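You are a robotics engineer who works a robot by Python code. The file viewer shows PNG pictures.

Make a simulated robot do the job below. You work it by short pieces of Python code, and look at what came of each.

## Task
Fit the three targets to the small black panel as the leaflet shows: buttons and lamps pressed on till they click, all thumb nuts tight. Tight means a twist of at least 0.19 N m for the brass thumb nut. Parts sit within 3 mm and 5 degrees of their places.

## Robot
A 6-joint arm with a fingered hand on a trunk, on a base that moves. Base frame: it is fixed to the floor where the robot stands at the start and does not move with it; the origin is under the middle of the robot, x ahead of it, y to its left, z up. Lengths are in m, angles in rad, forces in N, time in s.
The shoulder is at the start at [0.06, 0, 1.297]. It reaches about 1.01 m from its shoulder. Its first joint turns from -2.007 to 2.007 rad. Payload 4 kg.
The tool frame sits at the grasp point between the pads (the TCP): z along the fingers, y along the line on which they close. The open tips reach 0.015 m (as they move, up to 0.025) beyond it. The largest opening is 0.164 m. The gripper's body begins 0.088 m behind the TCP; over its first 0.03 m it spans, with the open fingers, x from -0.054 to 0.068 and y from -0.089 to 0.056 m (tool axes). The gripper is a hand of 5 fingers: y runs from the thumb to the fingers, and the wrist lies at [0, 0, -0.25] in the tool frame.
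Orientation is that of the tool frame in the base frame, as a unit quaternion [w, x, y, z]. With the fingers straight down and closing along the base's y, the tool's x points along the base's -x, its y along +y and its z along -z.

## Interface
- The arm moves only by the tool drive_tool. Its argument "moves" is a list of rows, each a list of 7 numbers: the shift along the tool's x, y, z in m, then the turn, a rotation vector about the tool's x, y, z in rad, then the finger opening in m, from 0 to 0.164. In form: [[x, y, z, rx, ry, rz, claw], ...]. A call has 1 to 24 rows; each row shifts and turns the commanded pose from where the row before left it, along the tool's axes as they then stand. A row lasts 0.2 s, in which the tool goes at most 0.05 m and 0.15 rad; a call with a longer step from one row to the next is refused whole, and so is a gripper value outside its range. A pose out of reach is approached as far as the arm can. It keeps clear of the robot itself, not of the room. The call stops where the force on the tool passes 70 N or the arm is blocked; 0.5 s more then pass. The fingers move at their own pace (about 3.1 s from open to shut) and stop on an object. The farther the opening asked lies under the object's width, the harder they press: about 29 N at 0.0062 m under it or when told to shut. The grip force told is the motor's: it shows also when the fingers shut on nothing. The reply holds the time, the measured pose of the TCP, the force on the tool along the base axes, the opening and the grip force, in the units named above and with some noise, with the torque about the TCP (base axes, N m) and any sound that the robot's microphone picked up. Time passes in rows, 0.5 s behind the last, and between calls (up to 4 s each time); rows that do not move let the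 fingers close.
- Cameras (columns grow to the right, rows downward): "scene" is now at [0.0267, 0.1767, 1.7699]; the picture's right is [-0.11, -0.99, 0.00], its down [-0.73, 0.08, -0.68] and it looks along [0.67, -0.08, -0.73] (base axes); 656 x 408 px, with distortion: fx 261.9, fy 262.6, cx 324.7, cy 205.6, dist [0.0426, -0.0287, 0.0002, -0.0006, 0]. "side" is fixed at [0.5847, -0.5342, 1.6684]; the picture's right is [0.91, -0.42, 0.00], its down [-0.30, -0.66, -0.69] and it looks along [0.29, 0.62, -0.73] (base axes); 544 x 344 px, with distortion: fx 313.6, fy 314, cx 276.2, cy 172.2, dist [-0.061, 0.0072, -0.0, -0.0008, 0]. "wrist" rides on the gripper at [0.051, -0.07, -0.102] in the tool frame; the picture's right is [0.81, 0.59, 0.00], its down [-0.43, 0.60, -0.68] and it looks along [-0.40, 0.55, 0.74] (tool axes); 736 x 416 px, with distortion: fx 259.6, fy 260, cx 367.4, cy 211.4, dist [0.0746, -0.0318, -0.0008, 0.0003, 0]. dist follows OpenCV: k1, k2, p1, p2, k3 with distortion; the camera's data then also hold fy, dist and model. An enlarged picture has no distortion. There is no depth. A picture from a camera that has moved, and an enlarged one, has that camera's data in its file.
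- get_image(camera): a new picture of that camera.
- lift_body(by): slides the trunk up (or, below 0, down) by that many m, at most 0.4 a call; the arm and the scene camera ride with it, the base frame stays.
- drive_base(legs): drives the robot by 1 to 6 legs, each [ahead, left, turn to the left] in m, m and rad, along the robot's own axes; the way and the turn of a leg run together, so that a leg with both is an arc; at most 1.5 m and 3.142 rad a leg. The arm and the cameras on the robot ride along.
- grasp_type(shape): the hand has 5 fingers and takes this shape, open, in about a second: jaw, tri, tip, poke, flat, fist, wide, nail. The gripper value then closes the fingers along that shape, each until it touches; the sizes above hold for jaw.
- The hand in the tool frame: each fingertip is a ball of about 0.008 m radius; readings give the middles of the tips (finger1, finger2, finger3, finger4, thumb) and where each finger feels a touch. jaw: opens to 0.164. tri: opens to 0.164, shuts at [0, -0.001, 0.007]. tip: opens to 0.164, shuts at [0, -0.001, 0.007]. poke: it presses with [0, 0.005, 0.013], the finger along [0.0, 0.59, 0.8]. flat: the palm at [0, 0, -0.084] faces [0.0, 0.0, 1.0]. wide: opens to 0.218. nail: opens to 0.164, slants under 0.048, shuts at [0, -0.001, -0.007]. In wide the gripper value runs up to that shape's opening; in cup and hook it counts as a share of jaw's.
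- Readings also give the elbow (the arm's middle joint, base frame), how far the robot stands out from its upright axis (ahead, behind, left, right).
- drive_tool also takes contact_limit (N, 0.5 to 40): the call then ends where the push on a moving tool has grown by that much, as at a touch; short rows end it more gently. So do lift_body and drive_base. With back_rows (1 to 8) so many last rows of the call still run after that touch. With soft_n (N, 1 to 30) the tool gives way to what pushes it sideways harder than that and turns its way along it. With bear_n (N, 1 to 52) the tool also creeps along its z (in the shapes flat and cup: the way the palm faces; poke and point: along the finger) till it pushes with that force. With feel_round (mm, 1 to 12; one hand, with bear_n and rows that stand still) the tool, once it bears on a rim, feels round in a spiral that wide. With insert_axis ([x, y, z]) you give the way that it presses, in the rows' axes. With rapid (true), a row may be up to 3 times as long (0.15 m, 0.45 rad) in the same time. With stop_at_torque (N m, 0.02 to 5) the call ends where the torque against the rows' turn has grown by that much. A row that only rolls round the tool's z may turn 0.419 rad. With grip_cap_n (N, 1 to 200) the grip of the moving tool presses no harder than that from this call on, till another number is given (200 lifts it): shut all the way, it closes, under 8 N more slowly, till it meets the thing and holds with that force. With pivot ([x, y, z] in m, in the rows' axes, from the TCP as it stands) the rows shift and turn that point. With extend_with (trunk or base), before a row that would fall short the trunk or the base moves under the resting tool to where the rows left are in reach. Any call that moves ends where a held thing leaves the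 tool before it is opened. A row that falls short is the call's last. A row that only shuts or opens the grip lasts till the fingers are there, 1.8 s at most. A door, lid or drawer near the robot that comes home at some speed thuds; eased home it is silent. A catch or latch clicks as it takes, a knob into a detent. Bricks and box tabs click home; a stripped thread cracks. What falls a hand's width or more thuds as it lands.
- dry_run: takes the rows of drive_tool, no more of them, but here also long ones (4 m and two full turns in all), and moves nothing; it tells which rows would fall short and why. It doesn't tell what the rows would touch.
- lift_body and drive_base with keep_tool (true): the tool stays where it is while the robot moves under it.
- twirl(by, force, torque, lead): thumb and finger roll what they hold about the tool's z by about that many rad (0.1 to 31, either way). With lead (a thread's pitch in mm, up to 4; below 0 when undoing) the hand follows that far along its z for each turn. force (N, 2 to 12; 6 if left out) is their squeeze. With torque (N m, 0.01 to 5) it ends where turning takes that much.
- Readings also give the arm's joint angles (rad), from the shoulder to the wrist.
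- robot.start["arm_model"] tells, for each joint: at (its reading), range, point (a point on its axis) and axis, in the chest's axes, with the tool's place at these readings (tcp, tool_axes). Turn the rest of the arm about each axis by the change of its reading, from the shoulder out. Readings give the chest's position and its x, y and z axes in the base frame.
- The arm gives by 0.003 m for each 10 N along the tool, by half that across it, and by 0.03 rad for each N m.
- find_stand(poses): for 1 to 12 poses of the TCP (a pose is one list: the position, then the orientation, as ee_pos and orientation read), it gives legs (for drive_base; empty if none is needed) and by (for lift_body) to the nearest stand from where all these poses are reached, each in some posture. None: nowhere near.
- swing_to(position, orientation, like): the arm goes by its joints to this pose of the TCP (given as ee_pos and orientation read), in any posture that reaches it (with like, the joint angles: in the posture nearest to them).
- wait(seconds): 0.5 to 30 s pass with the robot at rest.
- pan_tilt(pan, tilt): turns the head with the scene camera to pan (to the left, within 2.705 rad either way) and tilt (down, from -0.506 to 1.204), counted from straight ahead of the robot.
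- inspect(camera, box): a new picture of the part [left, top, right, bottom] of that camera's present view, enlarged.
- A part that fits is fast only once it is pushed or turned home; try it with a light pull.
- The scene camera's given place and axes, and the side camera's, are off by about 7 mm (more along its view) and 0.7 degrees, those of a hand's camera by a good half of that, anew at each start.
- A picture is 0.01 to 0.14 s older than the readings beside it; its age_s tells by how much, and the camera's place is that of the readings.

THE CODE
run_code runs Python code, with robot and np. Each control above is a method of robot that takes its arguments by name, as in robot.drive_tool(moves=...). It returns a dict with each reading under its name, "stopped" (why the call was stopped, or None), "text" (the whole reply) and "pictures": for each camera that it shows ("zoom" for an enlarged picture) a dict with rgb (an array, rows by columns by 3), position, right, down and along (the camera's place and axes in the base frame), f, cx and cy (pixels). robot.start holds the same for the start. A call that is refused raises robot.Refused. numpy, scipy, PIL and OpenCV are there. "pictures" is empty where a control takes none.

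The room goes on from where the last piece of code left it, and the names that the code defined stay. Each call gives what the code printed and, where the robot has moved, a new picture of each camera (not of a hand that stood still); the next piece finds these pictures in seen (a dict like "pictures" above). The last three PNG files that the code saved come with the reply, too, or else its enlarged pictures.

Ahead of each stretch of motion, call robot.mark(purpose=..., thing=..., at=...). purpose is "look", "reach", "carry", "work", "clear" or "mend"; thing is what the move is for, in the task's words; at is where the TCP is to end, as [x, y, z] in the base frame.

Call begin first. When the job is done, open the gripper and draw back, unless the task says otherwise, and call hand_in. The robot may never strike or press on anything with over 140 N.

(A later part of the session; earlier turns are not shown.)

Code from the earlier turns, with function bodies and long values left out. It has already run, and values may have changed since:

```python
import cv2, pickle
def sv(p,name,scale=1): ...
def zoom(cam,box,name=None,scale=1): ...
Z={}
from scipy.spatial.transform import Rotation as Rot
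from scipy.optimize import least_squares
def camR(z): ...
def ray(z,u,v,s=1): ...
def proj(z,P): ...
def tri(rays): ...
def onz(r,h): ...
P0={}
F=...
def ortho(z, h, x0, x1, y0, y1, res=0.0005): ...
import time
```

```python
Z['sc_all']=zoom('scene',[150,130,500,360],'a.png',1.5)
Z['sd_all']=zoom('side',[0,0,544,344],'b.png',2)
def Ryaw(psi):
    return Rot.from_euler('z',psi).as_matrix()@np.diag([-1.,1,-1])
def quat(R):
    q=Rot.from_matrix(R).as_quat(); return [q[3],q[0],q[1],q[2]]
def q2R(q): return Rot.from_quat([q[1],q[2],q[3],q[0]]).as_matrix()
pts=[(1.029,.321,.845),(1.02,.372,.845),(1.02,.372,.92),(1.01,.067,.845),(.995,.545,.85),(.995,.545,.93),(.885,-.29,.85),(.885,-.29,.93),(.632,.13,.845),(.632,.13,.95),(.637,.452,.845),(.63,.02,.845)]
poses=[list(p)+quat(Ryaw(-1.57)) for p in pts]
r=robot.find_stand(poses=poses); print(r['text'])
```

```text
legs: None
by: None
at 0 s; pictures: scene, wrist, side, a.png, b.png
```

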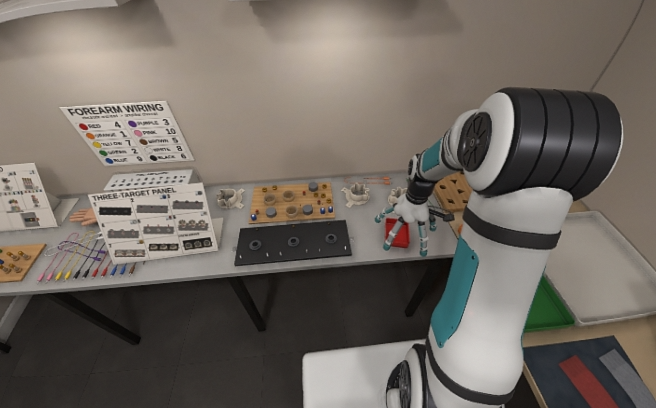

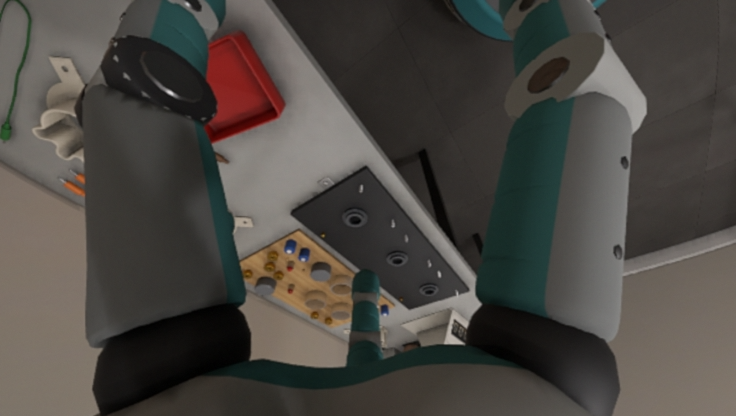

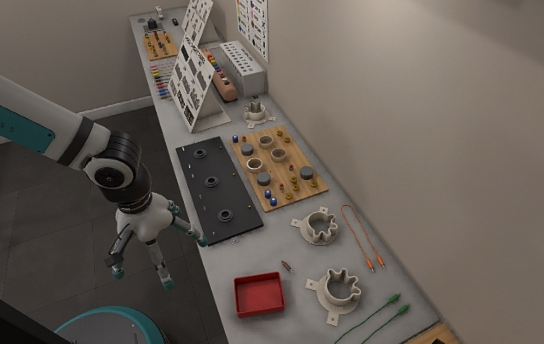

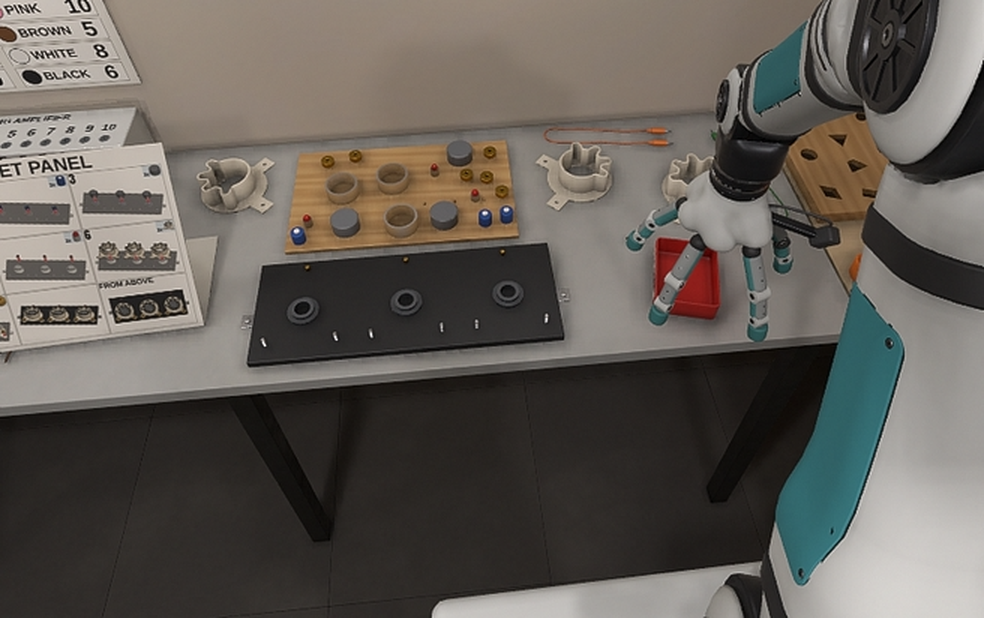

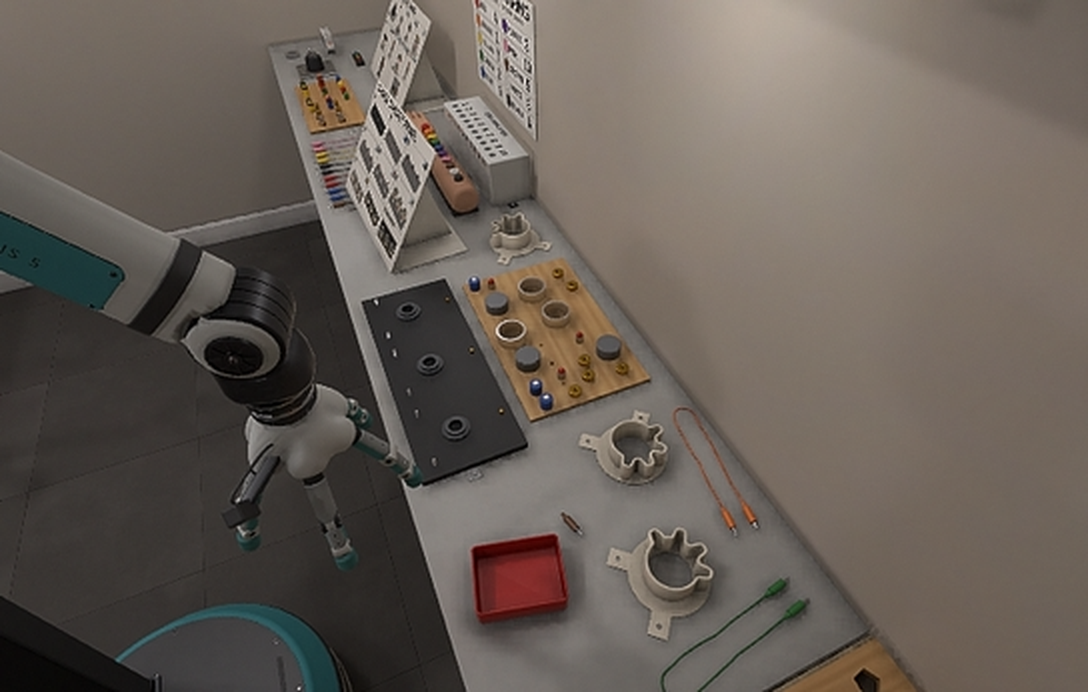

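```python
z=Z['sc_all']
for n,uv,h in [('legL',(322,541),0),('legR',(718,502),0),('edgeL',(240,393),.822),('edgeR',(700,350),.822),('wallL',(300,140),.825),('wallR',(620,118),.825),('leaf1',(203,325),.822),('leaf2',(217,237),.822),('chest',(435,605),1.2)]:
    print(n,onz(ray(z,*uv,1.5),h))
z=Z['sd_all']
for n,uv,h in [('wall1',(540,205),.825),('wall2',(868,622),.828),('edge',(440,590),.825),('basefront',(335,665),.25),('basefront',(335,665),.35),('baseleft',(220,603),.3)]:
    print(n,onz(ray(z,*uv,2),h))
print('leaf top',tri([ray(Z['sc_all'],162,143,1.5),ray(Z['sd_all'],435,153,2)]))
def fs(pts,psi=-1.57):
    r=robot.find_stand(poses=[list(p)+quat(Ryaw(psi)) for p in pts]); print(r['text'].replace('\n',' | '))
fs([(1.029,.321,.845)])
fs([(1.029,.321,.845),(.632,.13,.845),(.637,.452,.845),(.63,.02,.845)])
fs([(1.029,.321,.845),(1.02,.372,.845),(1.02,.372,.9),(1.01,.067,.9),(.632,.13,.845),(.637,.452,.845),(.63,.02,.845)])
fs([(1.029,.321,.845),(1.02,.372,.845),(1.02,.372,.9),(1.01,.067,.9),(.995,.545,.85),(.995,.545,.92),(.632,.13,.845),(.637,.452,.845),(.63,.02,.845)])
fs([(.885,-.29,.85),(.885,-.29,.93),(.685,.07,.93),(.685,.07,.85)])
```

```text
legL [0.6228 0.5092 0.    ]
legR [ 0.6066 -0.448   0.    ]
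edgeL [0.5659 0.4834 0.822 ]
edgeR [ 0.5611 -0.205   0.822 ]
wallL [1.1082 0.4338 0.825 ]
wallR [ 1.1035 -0.2095  0.825 ]
leaf1 [0.6913 0.5558 0.822 ]
leaf2 [0.8733 0.5607 0.822 ]
chest [0.1656 0.2011 1.2   ]
wall1 [1.1022 0.657  0.825 ]
wall2 [ 1.093  -0.4622  0.828 ]
edge [ 0.5762 -0.1743  0.825 ]
basefront [0.312 0.011 0.25 ]
basefront [ 0.3313 -0.0274  0.35  ]
baseleft [0.1091 0.2312 0.3   ]
leaf top (array([0.8323, 0.5609, 1.078 ]), [np.float64(0.0012056562489305297), np.float64(0.0012056562489307443)])
legs: [[0.45, 0.075, 0.0]] | by: 0.0
legs: [[0.375, 0.225, 0.0]] | by: 0.0
legs: [[0.45, 0.225, 0.0]] | by: 0.1
legs: [[0.525, 0.15, 0.0]] | by: 0.1
legs: [[0.3, -0.075, 0.0]] | by: 0.0
at 0 s; pictures: scene, wrist, side
```

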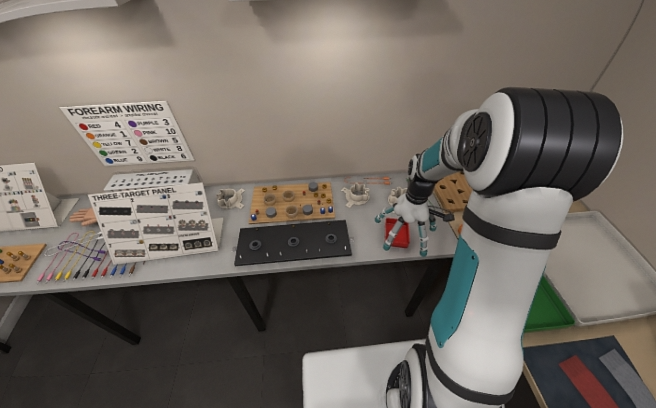

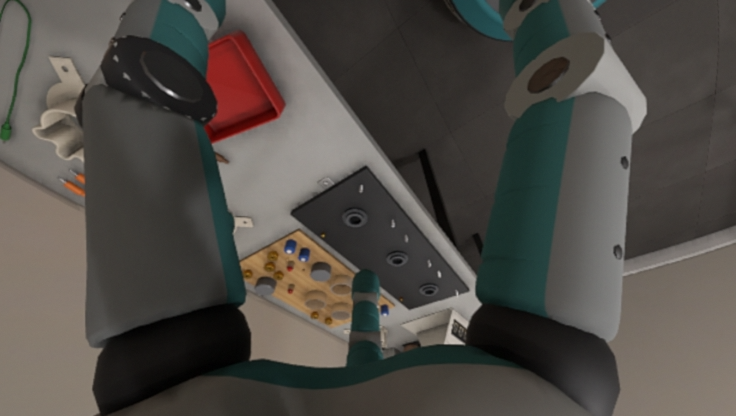

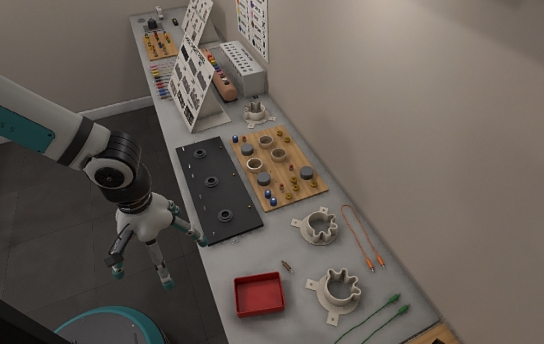

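```python
S=robot.start
def row_between(p0,R0,p1,R1,g):
    return list(R0.T@(np.array(p1)-p0))+list(Rot.from_matrix(R0.T@R1).as_rotvec())+[g]
p_now=np.array(S['ee_pos']);R_now=q2R(S['orientation'])
def dry(pts,psi,base=(0,0)):
    rows=[];p=p_now;R=R_now
    for q in pts:
        q=np.array(q)-[base[0],base[1],0]; R1=Ryaw(psi); rows.append(row_between(p,R,q,R1,.05)); p=q;R=R1
    r=robot.dry_run(moves=rows); return r['text']
for base in [(0.33,0.17),(0.35,0.17)]:
    print(base)
    print(dry([(.7,.2,1.0),(.995,.545,.93),(.995,.545,.85),(1.02,.372,.93),(1.02,.372,.845),(.885,-.29,.93),(.885,-.29,.85)],-1.0,base))
    print(dry([(.7,.2,1.0),(.632,.13,.95),(.632,.13,.845),(.634,.18,.845),(.637,.452,.845),(.63,.02,.845)],-1.57,base))
```

```text
(0.33, 0.17)
every row is in reach
fingertips at the last pose, as now bent (base frame): [[0.486, -0.405, 0.843], [0.588, -0.378, 0.844], [0.645, -0.467, 0.844], [0.577, -0.548, 0.844], [0.479, -0.51, 0.844]]
would fall short: row 2, 3 (row 2: joint 3 at its end (1 is at the shoulder); short by 0.072 m and 0.0 rad; another posture of the arm reaches the last pose; with extend_with the robot looks for a place from which the rows are in reach)
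fingertips at the last pose, as now bent (base frame): [[0.272, -0.067, 0.838], [0.373, -0.099, 0.838], [0.373, -0.205, 0.838], [0.272, -0.237, 0.838], [0.21, -0.152, 0.838]]
(0.35, 0.17)
every row is in reach
fingertips at the last pose, as now bent (base frame): [[0.466, -0.405, 0.843], [0.568, -0.378, 0.844], [0.625, -0.467, 0.844], [0.557, -0.548, 0.844], [0.459, -0.51, 0.844]]
would fall short: row 2, 3, 4, 5 (row 2: joint 3 at its end (1 is at the shoulder); short by 0.107 m and 0.0 rad; another posture of the arm reaches the last pose; with extend_with the robot looks for a place from which the rows are in reach)
fingertips at the last pose, as now bent (base frame): [[0.252, -0.067, 0.838], [0.353, -0.099, 0.838], [0.353, -0.205, 0.838], [0.252, -0.237, 0.838], [0.19, -0.152, 0.838]]
at 0 s; pictures: scene, wrist, side
```

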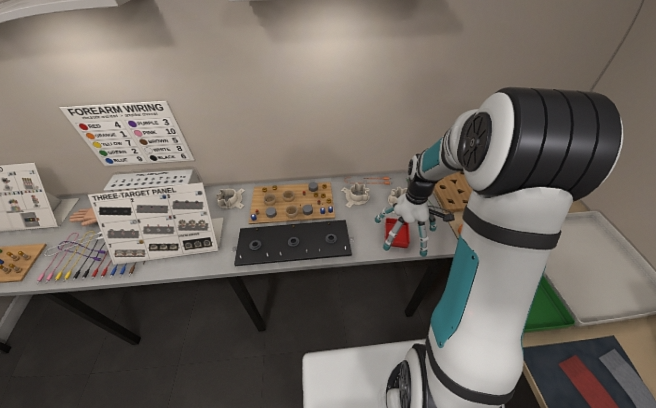

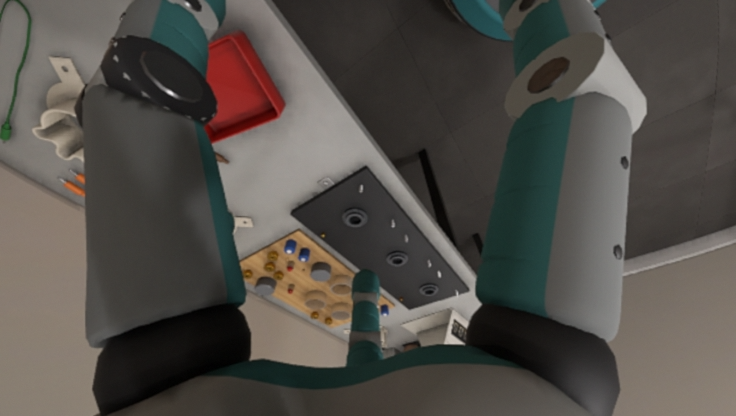

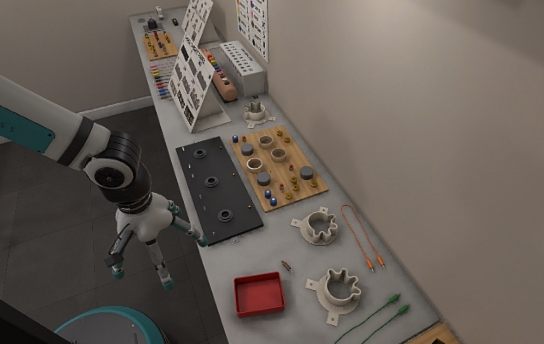

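```python
AM=S['arm_model']; qa=np.array(AM['at']); AP=np.array(AM['point']); AX=np.array(AM['axis']); RG=np.array(AM['range'])
def fk(q):
    p=np.array(AM['tcp']); R=np.array(AM['tool_axes']).T
    for i in range(6,-1,-1):
        if i==2: continue
        M=Rot.from_rotvec(AX[i]/np.linalg.norm(AX[i])*(q[i]-qa[i])).as_matrix()
        p=AP[i]+M@(p-AP[i]); R=M@R
    return p,R
def ik(p,R,chest):
    p=np.array(p)-chest; az=np.arctan2(p[1],p[0]-.0585)
    psi=np.arctan2(-R[0,1],R[1,1]); j7=(-1.569+az-psi+np.pi)%(2*np.pi)-np.pi
    x0=np.array([-az,.8,1.6,0,.74,j7])
    def f(x):
        q=np.insert(x,2,0); a,B=fk(q); return np.r_[a-p,.3*Rot.from_matrix(B.T@R).as_rotvec()]
    s=least_squares(f,x0); q=np.insert(s.x,2,0)
    m=np.minimum(q-RG[:,0],RG[:,1]-q); m[2]=9
    return q,np.linalg.norm(s.fun),m
for H in [1.297,1.35,1.40,1.45]:
  for zt in [.845,.90,.95]:
    ok=[d for d in np.arange(.1,.8,.01) if (lambda t: t[1]<1e-4 and t[2].min()>.05)(ik([.0585+d,0,zt],Ryaw(-1.57),np.array([0,0,H])))]
    print(H,zt,round(min(ok),2),round(max(ok),2))
```

```text
1.297 0.845 0.24 0.73
1.297 0.9 0.28 0.74
1.297 0.95 0.3 0.75
1.35 0.845 0.18 0.71
1.35 0.9 0.24 0.73
1.35 0.95 0.28 0.74
1.4 0.845 0.1 0.69
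1.4 0.9 0.19 0.71
1.4 0.95 0.24 0.73
1.45 0.845 0.1 0.67
1.45 0.9 0.1 0.69
1.45 0.95 0.19 0.71
at 0 s; pictures: none, as the robot has not moved
```

```python
for i in range(3):
    r=robot.get_image(camera='wrist'); w=r['pictures']['wrist']; print(w['position'],w['right'],w['along'],w['age_s'])
print(r.keys()); print(r['text'])
for i in range(2):
    w=robot.get_image(camera='scene')['pictures']['scene']; print(w['position'],w['right'],w['along'])
Z['w0']=zoom('wrist',[230,150,490,340],'a.png',1.5)
print({k:v for k,v in Z['w0'].items() if k!='rgb'})
Z['sd_hand0']=zoom('side',[95,180,225,300],'b.png',1.5)
Z['sc_hand0']=zoom('scene',[365,185,465,265],'c.png',1.5)
```

```text
[ 0.4548 -0.194   1.1951] [-0.8092  0.5876  0.0004] [ 0.3982  0.5487 -0.7351] 0.047
[ 0.4548 -0.194   1.1951] [-0.8092  0.5876  0.0004] [ 0.3982  0.5487 -0.7351] 0.047
[ 0.4548 -0.194   1.1951] [-0.8092  0.5876  0.0004] [ 0.3982  0.5487 -0.7351] 0.047
dict_keys(['stopped', 'text', 'taken', 'pictures'])
taken
[0.0267 0.1767 1.7699] [-0.1114 -0.9938  0.0005] [ 0.6748 -0.076  -0.7341]
[0.0267 0.1767 1.7699] [-0.1114 -0.9938  0.0005] [ 0.6748 -0.076  -0.7341]
{'position': array([ 0.4548, -0.194 ,  1.1951]), 'right': array([-0.8092,  0.5876,  0.0004]), 'down': array([0.4322, 0.5947, 0.6779]), 'along': array([ 0.3982,  0.5487, -0.7351]), 'f': 575.4, 'cx': 383.7, 'cy': 135.3, 'age_s': 0.047}
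at 0 s; pictures: a.png, b.png, c.png
```

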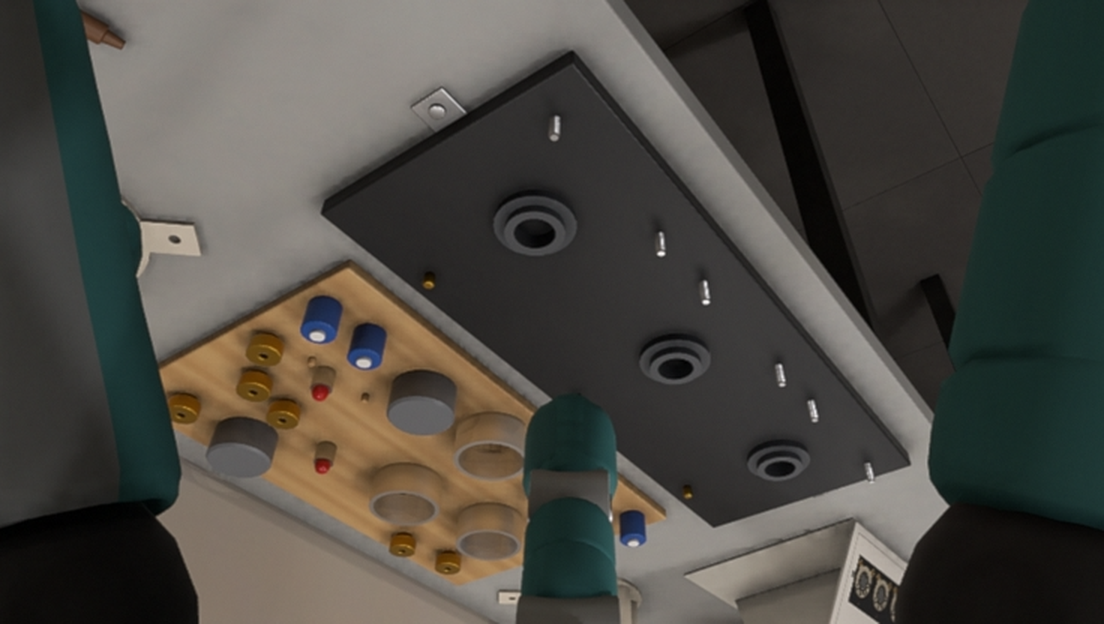

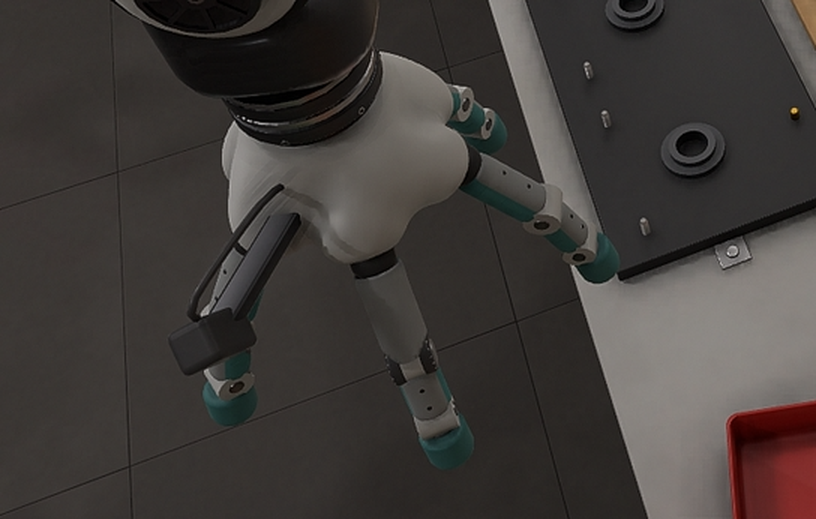

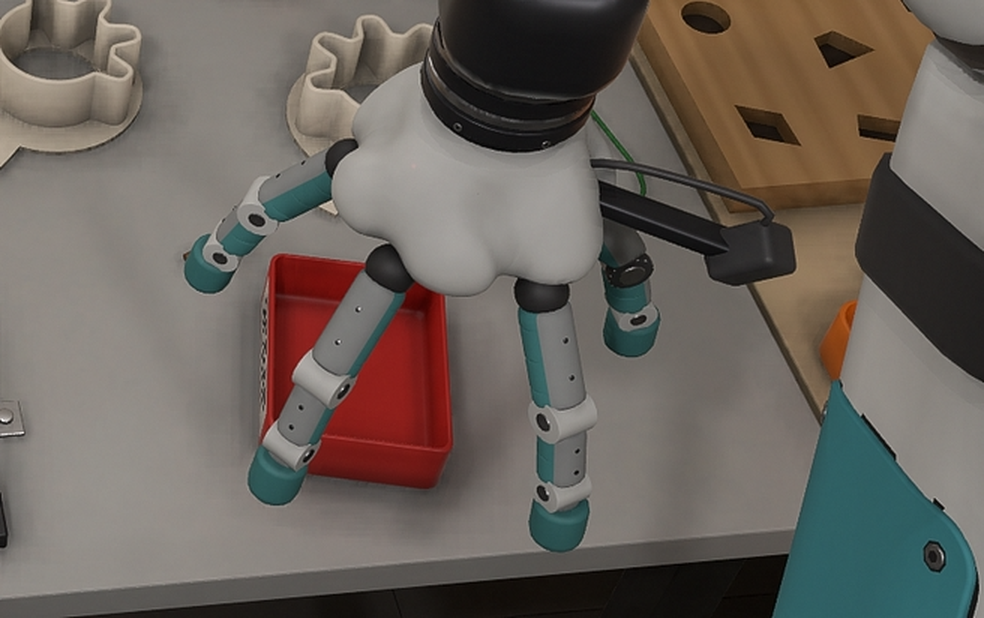

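```python
lib=r'''
import numpy as np, cv2, pickle, os, glob
from PIL import Image
from scipy.spatial.transform import Rotation as Rot
from scipy.optimize import least_squares
from scipy.ndimage import map_coordinates, gaussian_filter, gaussian_filter1d
CORR={'scene':np.zeros(6),'side':np.zeros(6),'wrist':np.zeros(6)}
SIZE={'scene':(656,408),'side':(544,344),'wrist':(736,416)}
class View:
    def __init__(s,cam,name=''):
        s.cam=cam; s.name=name
        s.full=robot.get_image(camera=cam)['pictures'][cam]
        s.p0=np.array(s.full['position'],float); s.R0=camR(s.full); s.tiles=[]; s.own=np.zeros(6)
    def pose(s,c=None,own=None):
        c=CORR[s.cam] if c is None else c; own=s.own if own is None else own
        return s.p0+s.R0@c[:3]+own[:3], Rot.from_rotvec(own[3:]).as_matrix()@s.R0@Rot.from_rotvec(c[3:]).as_matrix()
    def norm(s,P,c=None,own=None):
        p,R=s.pose(c,own); q=(np.atleast_2d(P)-p)@R; return q[:,:2]/q[:,2:]
    def ray(s,n):
        p,R=s.pose(); d=R@np.array([n[0],n[1],1.]); return p,d/np.linalg.norm(d)
    def pix(s,P):
        n=s.norm(P); f=s.full; k1,k2,p1,p2,k3=f['dist']; r2=np.minimum((n**2).sum(1),3); x,y=n.T
        g=1+k1*r2+k2*r2*r2
        return np.stack([f['cx']+f['f']*(x*g+2*p1*x*y+p2*(r2+2*x*x)),f['cy']+f['fy']*(y*g+p1*(r2+2*y*y)+2*p2*x*y)],1)
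    def tile(s,box):
        W,H=SIZE[s.cam]; b=[int(max(0,box[0])),int(max(0,box[1])),int(min(W,box[2])),int(min(H,box[3]))]
        if b[2]-b[0]<8 or b[3]-b[1]<8: return None
        z=robot.inspect(camera=s.cam,box=b)['pictures']['zoom']
        t=dict(f=z['f'],cx=z['cx'],cy=z['cy'],rgb=np.asarray(z['rgb']).astype(np.uint8)); s.tiles.append(t); return t
    def cover(s,box,k=6):
        W,H=SIZE[s.cam]; box=[max(0,box[0]),max(0,box[1]),min(W,box[2]),min(H,box[3])]; w,h=W/k,H/k
        if box[2]<=box[0] or box[3]<=box[1]: return s
        nx=max(1,int(np.ceil((box[2]-box[0]-6)/(w-6)))); ny=max(1,int(np.ceil((box[3]-box[1]-6)/(h-6))))
        xs=np.linspace(box[0],box[2]-w,nx) if nx>1 else [np.clip((box[0]+box[2]-w)/2,0,W-w)]
        ys=np.linspace(box[1],box[3]-h,ny) if ny>1 else [np.clip((box[1]+box[3]-h)/2,0,H-h)]
        for x in xs:
            for y in ys: s.tile([x,y,x+w,y+h])
        return s
    def coverP(s,P,r,k=6):
        P=np.atleast_2d(P); Q=np.concatenate([P+r*np.array([a,b,c]) for a in(-1,1) for b in(-1,1) for c in(-.7,.7)])
        u=s.pix(Q); return s.cover([*u.min(0),*u.max(0)],k)
    def samplen(s,n):
        out=np.zeros((len(n),3),np.float32); best=np.zeros(len(n))
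        for t in s.tiles:
            u=t['cx']+t['f']*n[:,0]; v=t['cy']+t['f']*n[:,1]; H,W=t['rgb'].shape[:2]
            m=np.minimum(np.minimum(u,W-1-u),np.minimum(v,H-1-v))
            sc=np.where(m>1,t['f']*(1+.3*np.minimum(m,40)/40),0); i=np.nonzero(sc>best)[0]
            if len(i):
                for c in range(3): out[i,c]=map_coordinates(t['rgb'][...,c],[v[i],u[i]],order=1,output=np.float32)
                best[i]=sc[i]
        return out,best>0
    def sample(s,P): return s.samplen(s.norm(P))
    def ortho(s,c,half,res=None,n=400):
        half=np.broadcast_to(half,2); res=res or 2*max(half)/n
        xs=c[0]+np.arange(half[0],-half[0]-res/2,-res); ys=c[1]+np.arange(half[1],-half[1]-res/2,-res)
        X,Y=np.meshgrid(xs,ys,indexing='ij'); o,ok=s.sample(np.stack([X.ravel(),Y.ravel(),np.full(X.size,c[2])],1))
        return o.reshape(X.shape+(3,)),res
    def aim(s,P,half,n=500,marks=(),up=(0,0,1.),gain=1):
        # virtual camera looking at P, world up = up
        p,R=s.pose(); a=np.array(P)-p; D=np.linalg.norm(a); a/=D; rt=np.cross(a,up); rt/=np.linalg.norm(rt); dn=np.cross(a,rt)
        half=np.broadcast_to(half,2); res=2*half[0]/n; m=int(round(2*half[1]/res))
        U,V=np.meshgrid((np.arange(n)-n/2)*res,(np.arange(m)-m/2)*res)
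        o,ok=s.sample(np.array(P)+U.reshape(-1,1)*rt+V.reshape(-1,1)*dn)
        im=np.clip(255*(o.reshape(m,n,3)/255)**(1/gain),0,255).astype(np.uint8).copy()
        for M in marks:
            col=(0,255,0)
            if isinstance(M,tuple): M,col=M
            q=np.atleast_2d(M)-p; q=q*(D/(q@a))[:,None]; uu=q@rt/res+n/2; vv=q@dn/res+m/2
            for x,y in zip(uu,vv):
                if abs(x)<1e4 and abs(y)<1e4: cv2.circle(im,(int(round(x*16)),int(round(y*16))),16 if len(uu)>1 else 32,col,-1,cv2.LINE_AA,4)
        s.last=(np.array(P,float),rt,dn,res,n,m)
        return im
def circ(c,r,n=60):
    a=np.linspace(0,2*np.pi,n,endpoint=False); return np.array(c)+r*np.stack([np.cos(a),np.sin(a),0*a],1)
def show(ims,name='a.png',cols=None):
    ims=[np.clip(i,0,255).astype(np.uint8) for i in ims]; cols=cols or len(ims)
    h=max(i.shape[0] for i in ims); w=max(i.shape[1] for i in ims); rows=-(-len(ims)//cols)
    o=np.zeros((rows*h,cols*w,3),np.uint8)
    for k,i in enumerate(ims): o[k//cols*h:k//cols*h+i.shape[0],k%cols*w:k%cols*w+i.shape[1]]=i
    Image.fromarray(o).save(name)
'''
open('lib1.py','w').write(lib); exec(lib)
t=time.time()
V={}
V['sc0']=View('scene','sc0').cover([205,175,420,270])
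V['sd0']=View('side','sd0').cover([170,95,370,330])
V['w0']=View('wrist','w0').cover([230,160,480,340])
print(time.time()-t,[len(v.tiles) for v in V.values()],[v.tiles[0]['f'] for v in V.values()])
show([V['sc0'].ortho([.84,.13,.833],[.27,.52],res=.0008)[0],V['sd0'].ortho([.84,.13,.833],[.27,.52],res=.0008)[0]],'a.png',1)
```

```text
22.804742097854614 [6, 15, 9] [1589.8, 1874.2, 1571.6]
at 0 s; pictures: a.png
```

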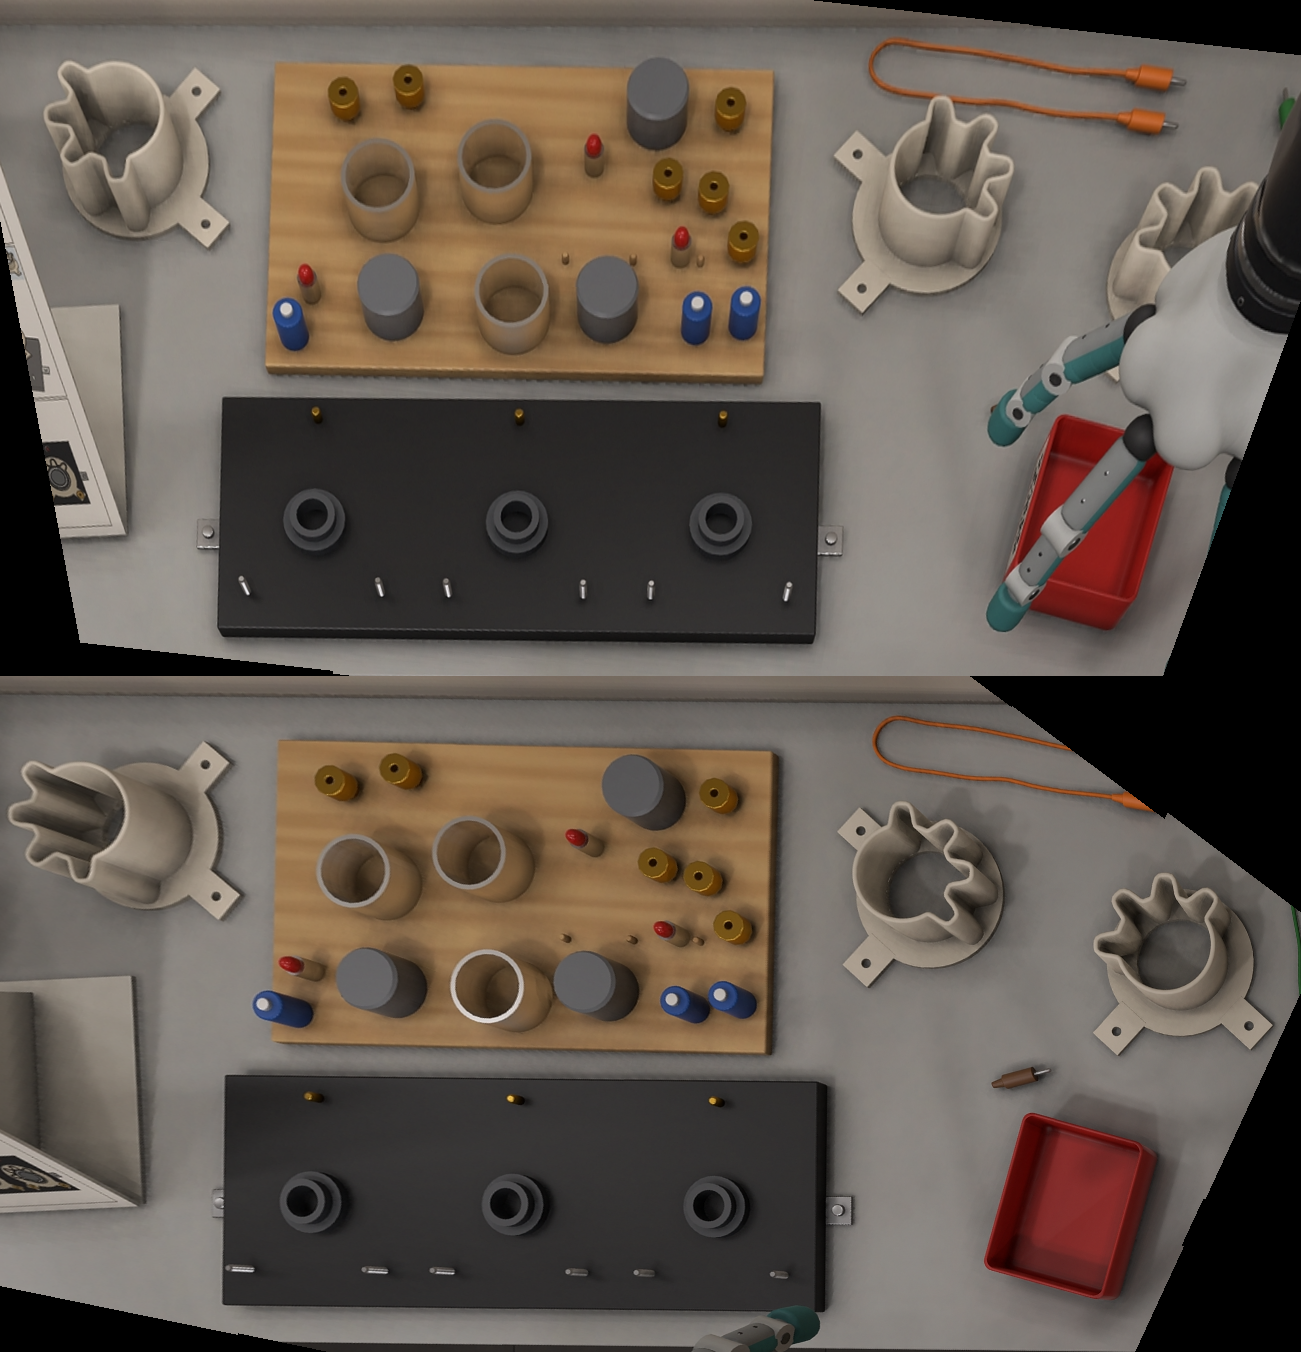

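```python
robot.mark(purpose='reach',thing='blue switch',at=[0.83,0.074,1.092])
r=robot.drive_base(legs=[[0.325,0.195,0.0]]); print(r['text']); last=r
```

```text
clock: 2.7
ee_pos: [0.8245, 0.0648, 1.0931]
orientation: [0.0, 0.003, 1.0, -0.001]
force: [0.5, -0.7, 0.5]
torque: [0.03, 0.02, -0.01]
finger_gap: 0.1641
grasp_force: 0.1
shape: jaw
fingertips: [[0.0845, -0.0283, 0.0062], [0.0529, 0.073, 0.0079], [-0.0528, 0.0724, 0.0074], [-0.0847, -0.0283, 0.0069], [0.0002, -0.0909, 0.0074]]
joint angles: [0.271, 0.349, 0.0, 2.051, -0.002, 0.74, -1.84]
elbow: [0.5355, 0.149, 1.6158]
trunk travel left (down, up): [-0.825, 0.165]
robot x, y, heading: [0.3216, 0.1918, -0.003]
stands out: [0.6, 0.325, 0.308, 0.321]
chest position: [0.3231, 0.1894, 1.2962]
chest axes: [[1.0, -0.0045, -0.0007], [0.0045, 1.0, 0.0001], [0.0006, -0.0001, 1.0]]
head pan, tilt: [-0.112, 0.824]
at 3 s; pictures: scene, wrist, side
```

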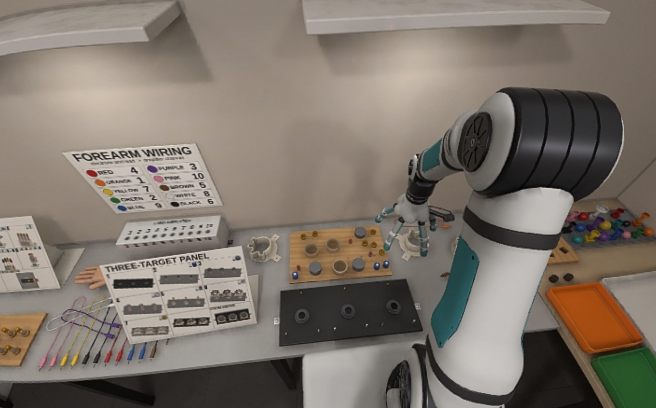

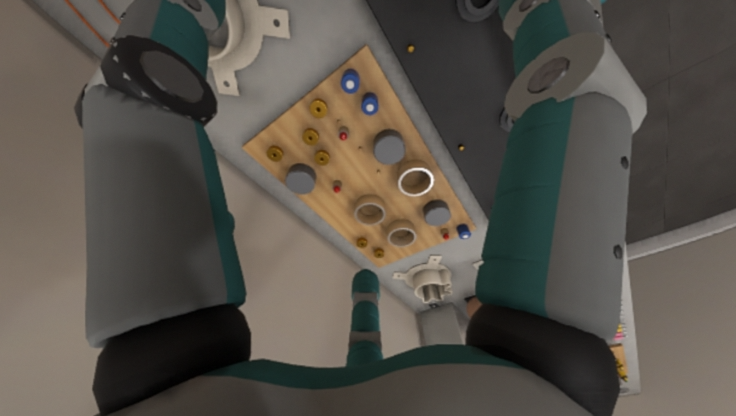

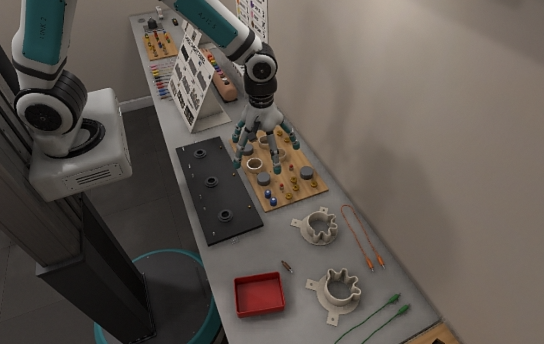

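```python
V['sc1']=View('scene','sc1').cover([240,220,435,350])
V['w1']=View('wrist','w1').cover([205,0,510,310])
print(V['w1'].p0,V['w1'].R0.T, V['sc1'].p0,V['sc1'].R0.T)
lib2=r'''
def fitcirc(v,c,r,win=.0015,pol=0,ch=None,n=90,arc=None,it=3,sig=None,fixr=False):
    """edge fit of a level circle; pol +1: brighter outside, -1: darker outside, 0: any colour change"""
    c=np.array(c,float); p,_=v.pose(); D=np.linalg.norm(c-p); px=D/v.tiles[0]['f']
    a=np.linspace(0,2*np.pi,n,endpoint=False)
    if arc is not None:   # angle measured from direction to the camera
        a0=np.arctan2(p[1]-c[1],p[0]-c[0]); a=a0+np.concatenate([np.linspace(np.radians(l),np.radians(h),n//len(arc)) for l,h in arc])
    e=np.stack([np.cos(a),np.sin(a),0*a],1); r0=r
    for k in range(it):
        w=max(win if k==0 else win*.6,2.2*px); st=min(px/2,w/8); rs=np.arange(-w,w+st/2,st)
        o,ok=v.sample((c+e[:,None,:]*(r+rs)[None,:,None]).reshape(-1,3)); o=o.reshape(len(a),len(rs),3); ok=ok.reshape(len(a),-1).all(1)
        g=gaussian_filter1d(o,max((sig or .6*px)/st,.8),axis=1,order=1,mode='nearest')
        s=np.linalg.norm(g,axis=2) if pol==0 else pol*(g@(np.array(ch,float) if ch is not None else np.ones(3)/3))
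        j=np.argmax(s[:,1:-1],1)+1; I=np.arange(len(a)); y0,y1,y2=s[I,j-1],s[I,j],s[I,j+1]
        ok&=(y1>=y0)&(y1>=y2)&(y1>0)
        if ok.sum()<8: return None
        d=rs[j]+st*np.clip(.5*(y0-y2)/np.minimum(y0-2*y1+y2,-1e-9),-1,1)
        ok&=y1>.3*np.median(y1[ok]); Q=(c+e*(r+d)[:,None])[ok,:2]
        f=lambda x: np.linalg.norm(Q-x[:2],axis=1)-(r0 if fixr else x[2])
        sol=least_squares(f,[c[0],c[1],r],loss='cauchy',f_scale=.35*px+.00003,x_scale=.001); c[:2]=sol.x[:2]; r=r0 if fixr else sol.x[2]
    inl=np.abs(sol.fun)<.7*px+.00005
    return dict(c=c,r=r,q=inl.sum()/len(a),n=v.norm(c)[0],px=px,Q=np.c_[Q,np.full(len(Q),c[2])][inl])
def search(v,c,rads,rng=.012,pols=None,ch=None):
    """coarse search of concentric level circles"""
    p,_=v.pose(); px=np.linalg.norm(np.array(c)-p)/v.tiles[0]['f']; res=max(px*.6,min(rads)/16)
    half=np.ceil((max(rads)+rng+3*res)/res)*res; im,_=v.ortho(c,half,res); m=im.shape[0]//2
    gx=gaussian_filter(im,(1,1,0),order=(1,0,0)); gy=gaussian_filter(im,(1,1,0),order=(0,1,0))
    k=int(rng/res); I,J=np.meshgrid(np.arange(-k,k+1),np.arange(-k,k+1),indexing='ij'); sc=np.zeros(I.shape)
    for ri,r in enumerate(rads):
        for a in np.linspace(0,2*np.pi,36,endpoint=False):
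            ii=m+I+int(round(r/res*np.cos(a))); jj=m+J+int(round(r/res*np.sin(a)))
            g=gx[ii,jj]*np.cos(a)+gy[ii,jj]*np.sin(a)
            s=np.linalg.norm(g,axis=2) if not pols or pols[ri]==0 else pols[ri]*(g@(np.array(ch,float) if ch is not None else np.ones(3)/3))
            sc+=np.sign(s)*np.sqrt(np.abs(s))
    b=np.unravel_index(np.argmax(sc),sc.shape); return np.array([c[0]-I[b]*res,c[1]-J[b]*res,c[2]])
'''
open('lib2.py','w').write(lib2); exec(lib2)
ims=[]
for k,h in [('sw2',.02),('bt2',.04),('rg3',.04),('la3',.02),('n5',.02)]:
    ims.append(V['w1'].aim(P0[k]-[0,0,.008],h*1.3,330,marks=[P0[k]]))
for k,h in [('sw2',.02),('bt2',.04),('rg3',.04),('la3',.02),('n5',.02)]:
    ims.append(V['w0'].aim(P0[k]-[0,0,.008],h*1.3,330,marks=[P0[k]]))
for k,h in [('sw2',.02),('bt2',.04),('rg3',.04),('la3',.02),('n5',.02)]:
    ims.append(V['sc1'].aim(P0[k]-[0,0,.008],h*1.3,330,marks=[P0[k]]))
show(ims,'a.png',5)
```

```text
[ 0.7733 -0.0057  1.1946] [[-0.8063  0.5915 -0.0004]
 [ 0.4358  0.5944  0.6758]
 [ 0.4     0.5447 -0.7371]] [0.3486 0.3655 1.77  ] [[-0.1159 -0.9933  0.    ]
 [-0.7288  0.0851 -0.6794]
 [ 0.6748 -0.0788 -0.7338]]
at 3 s; pictures: a.png
```

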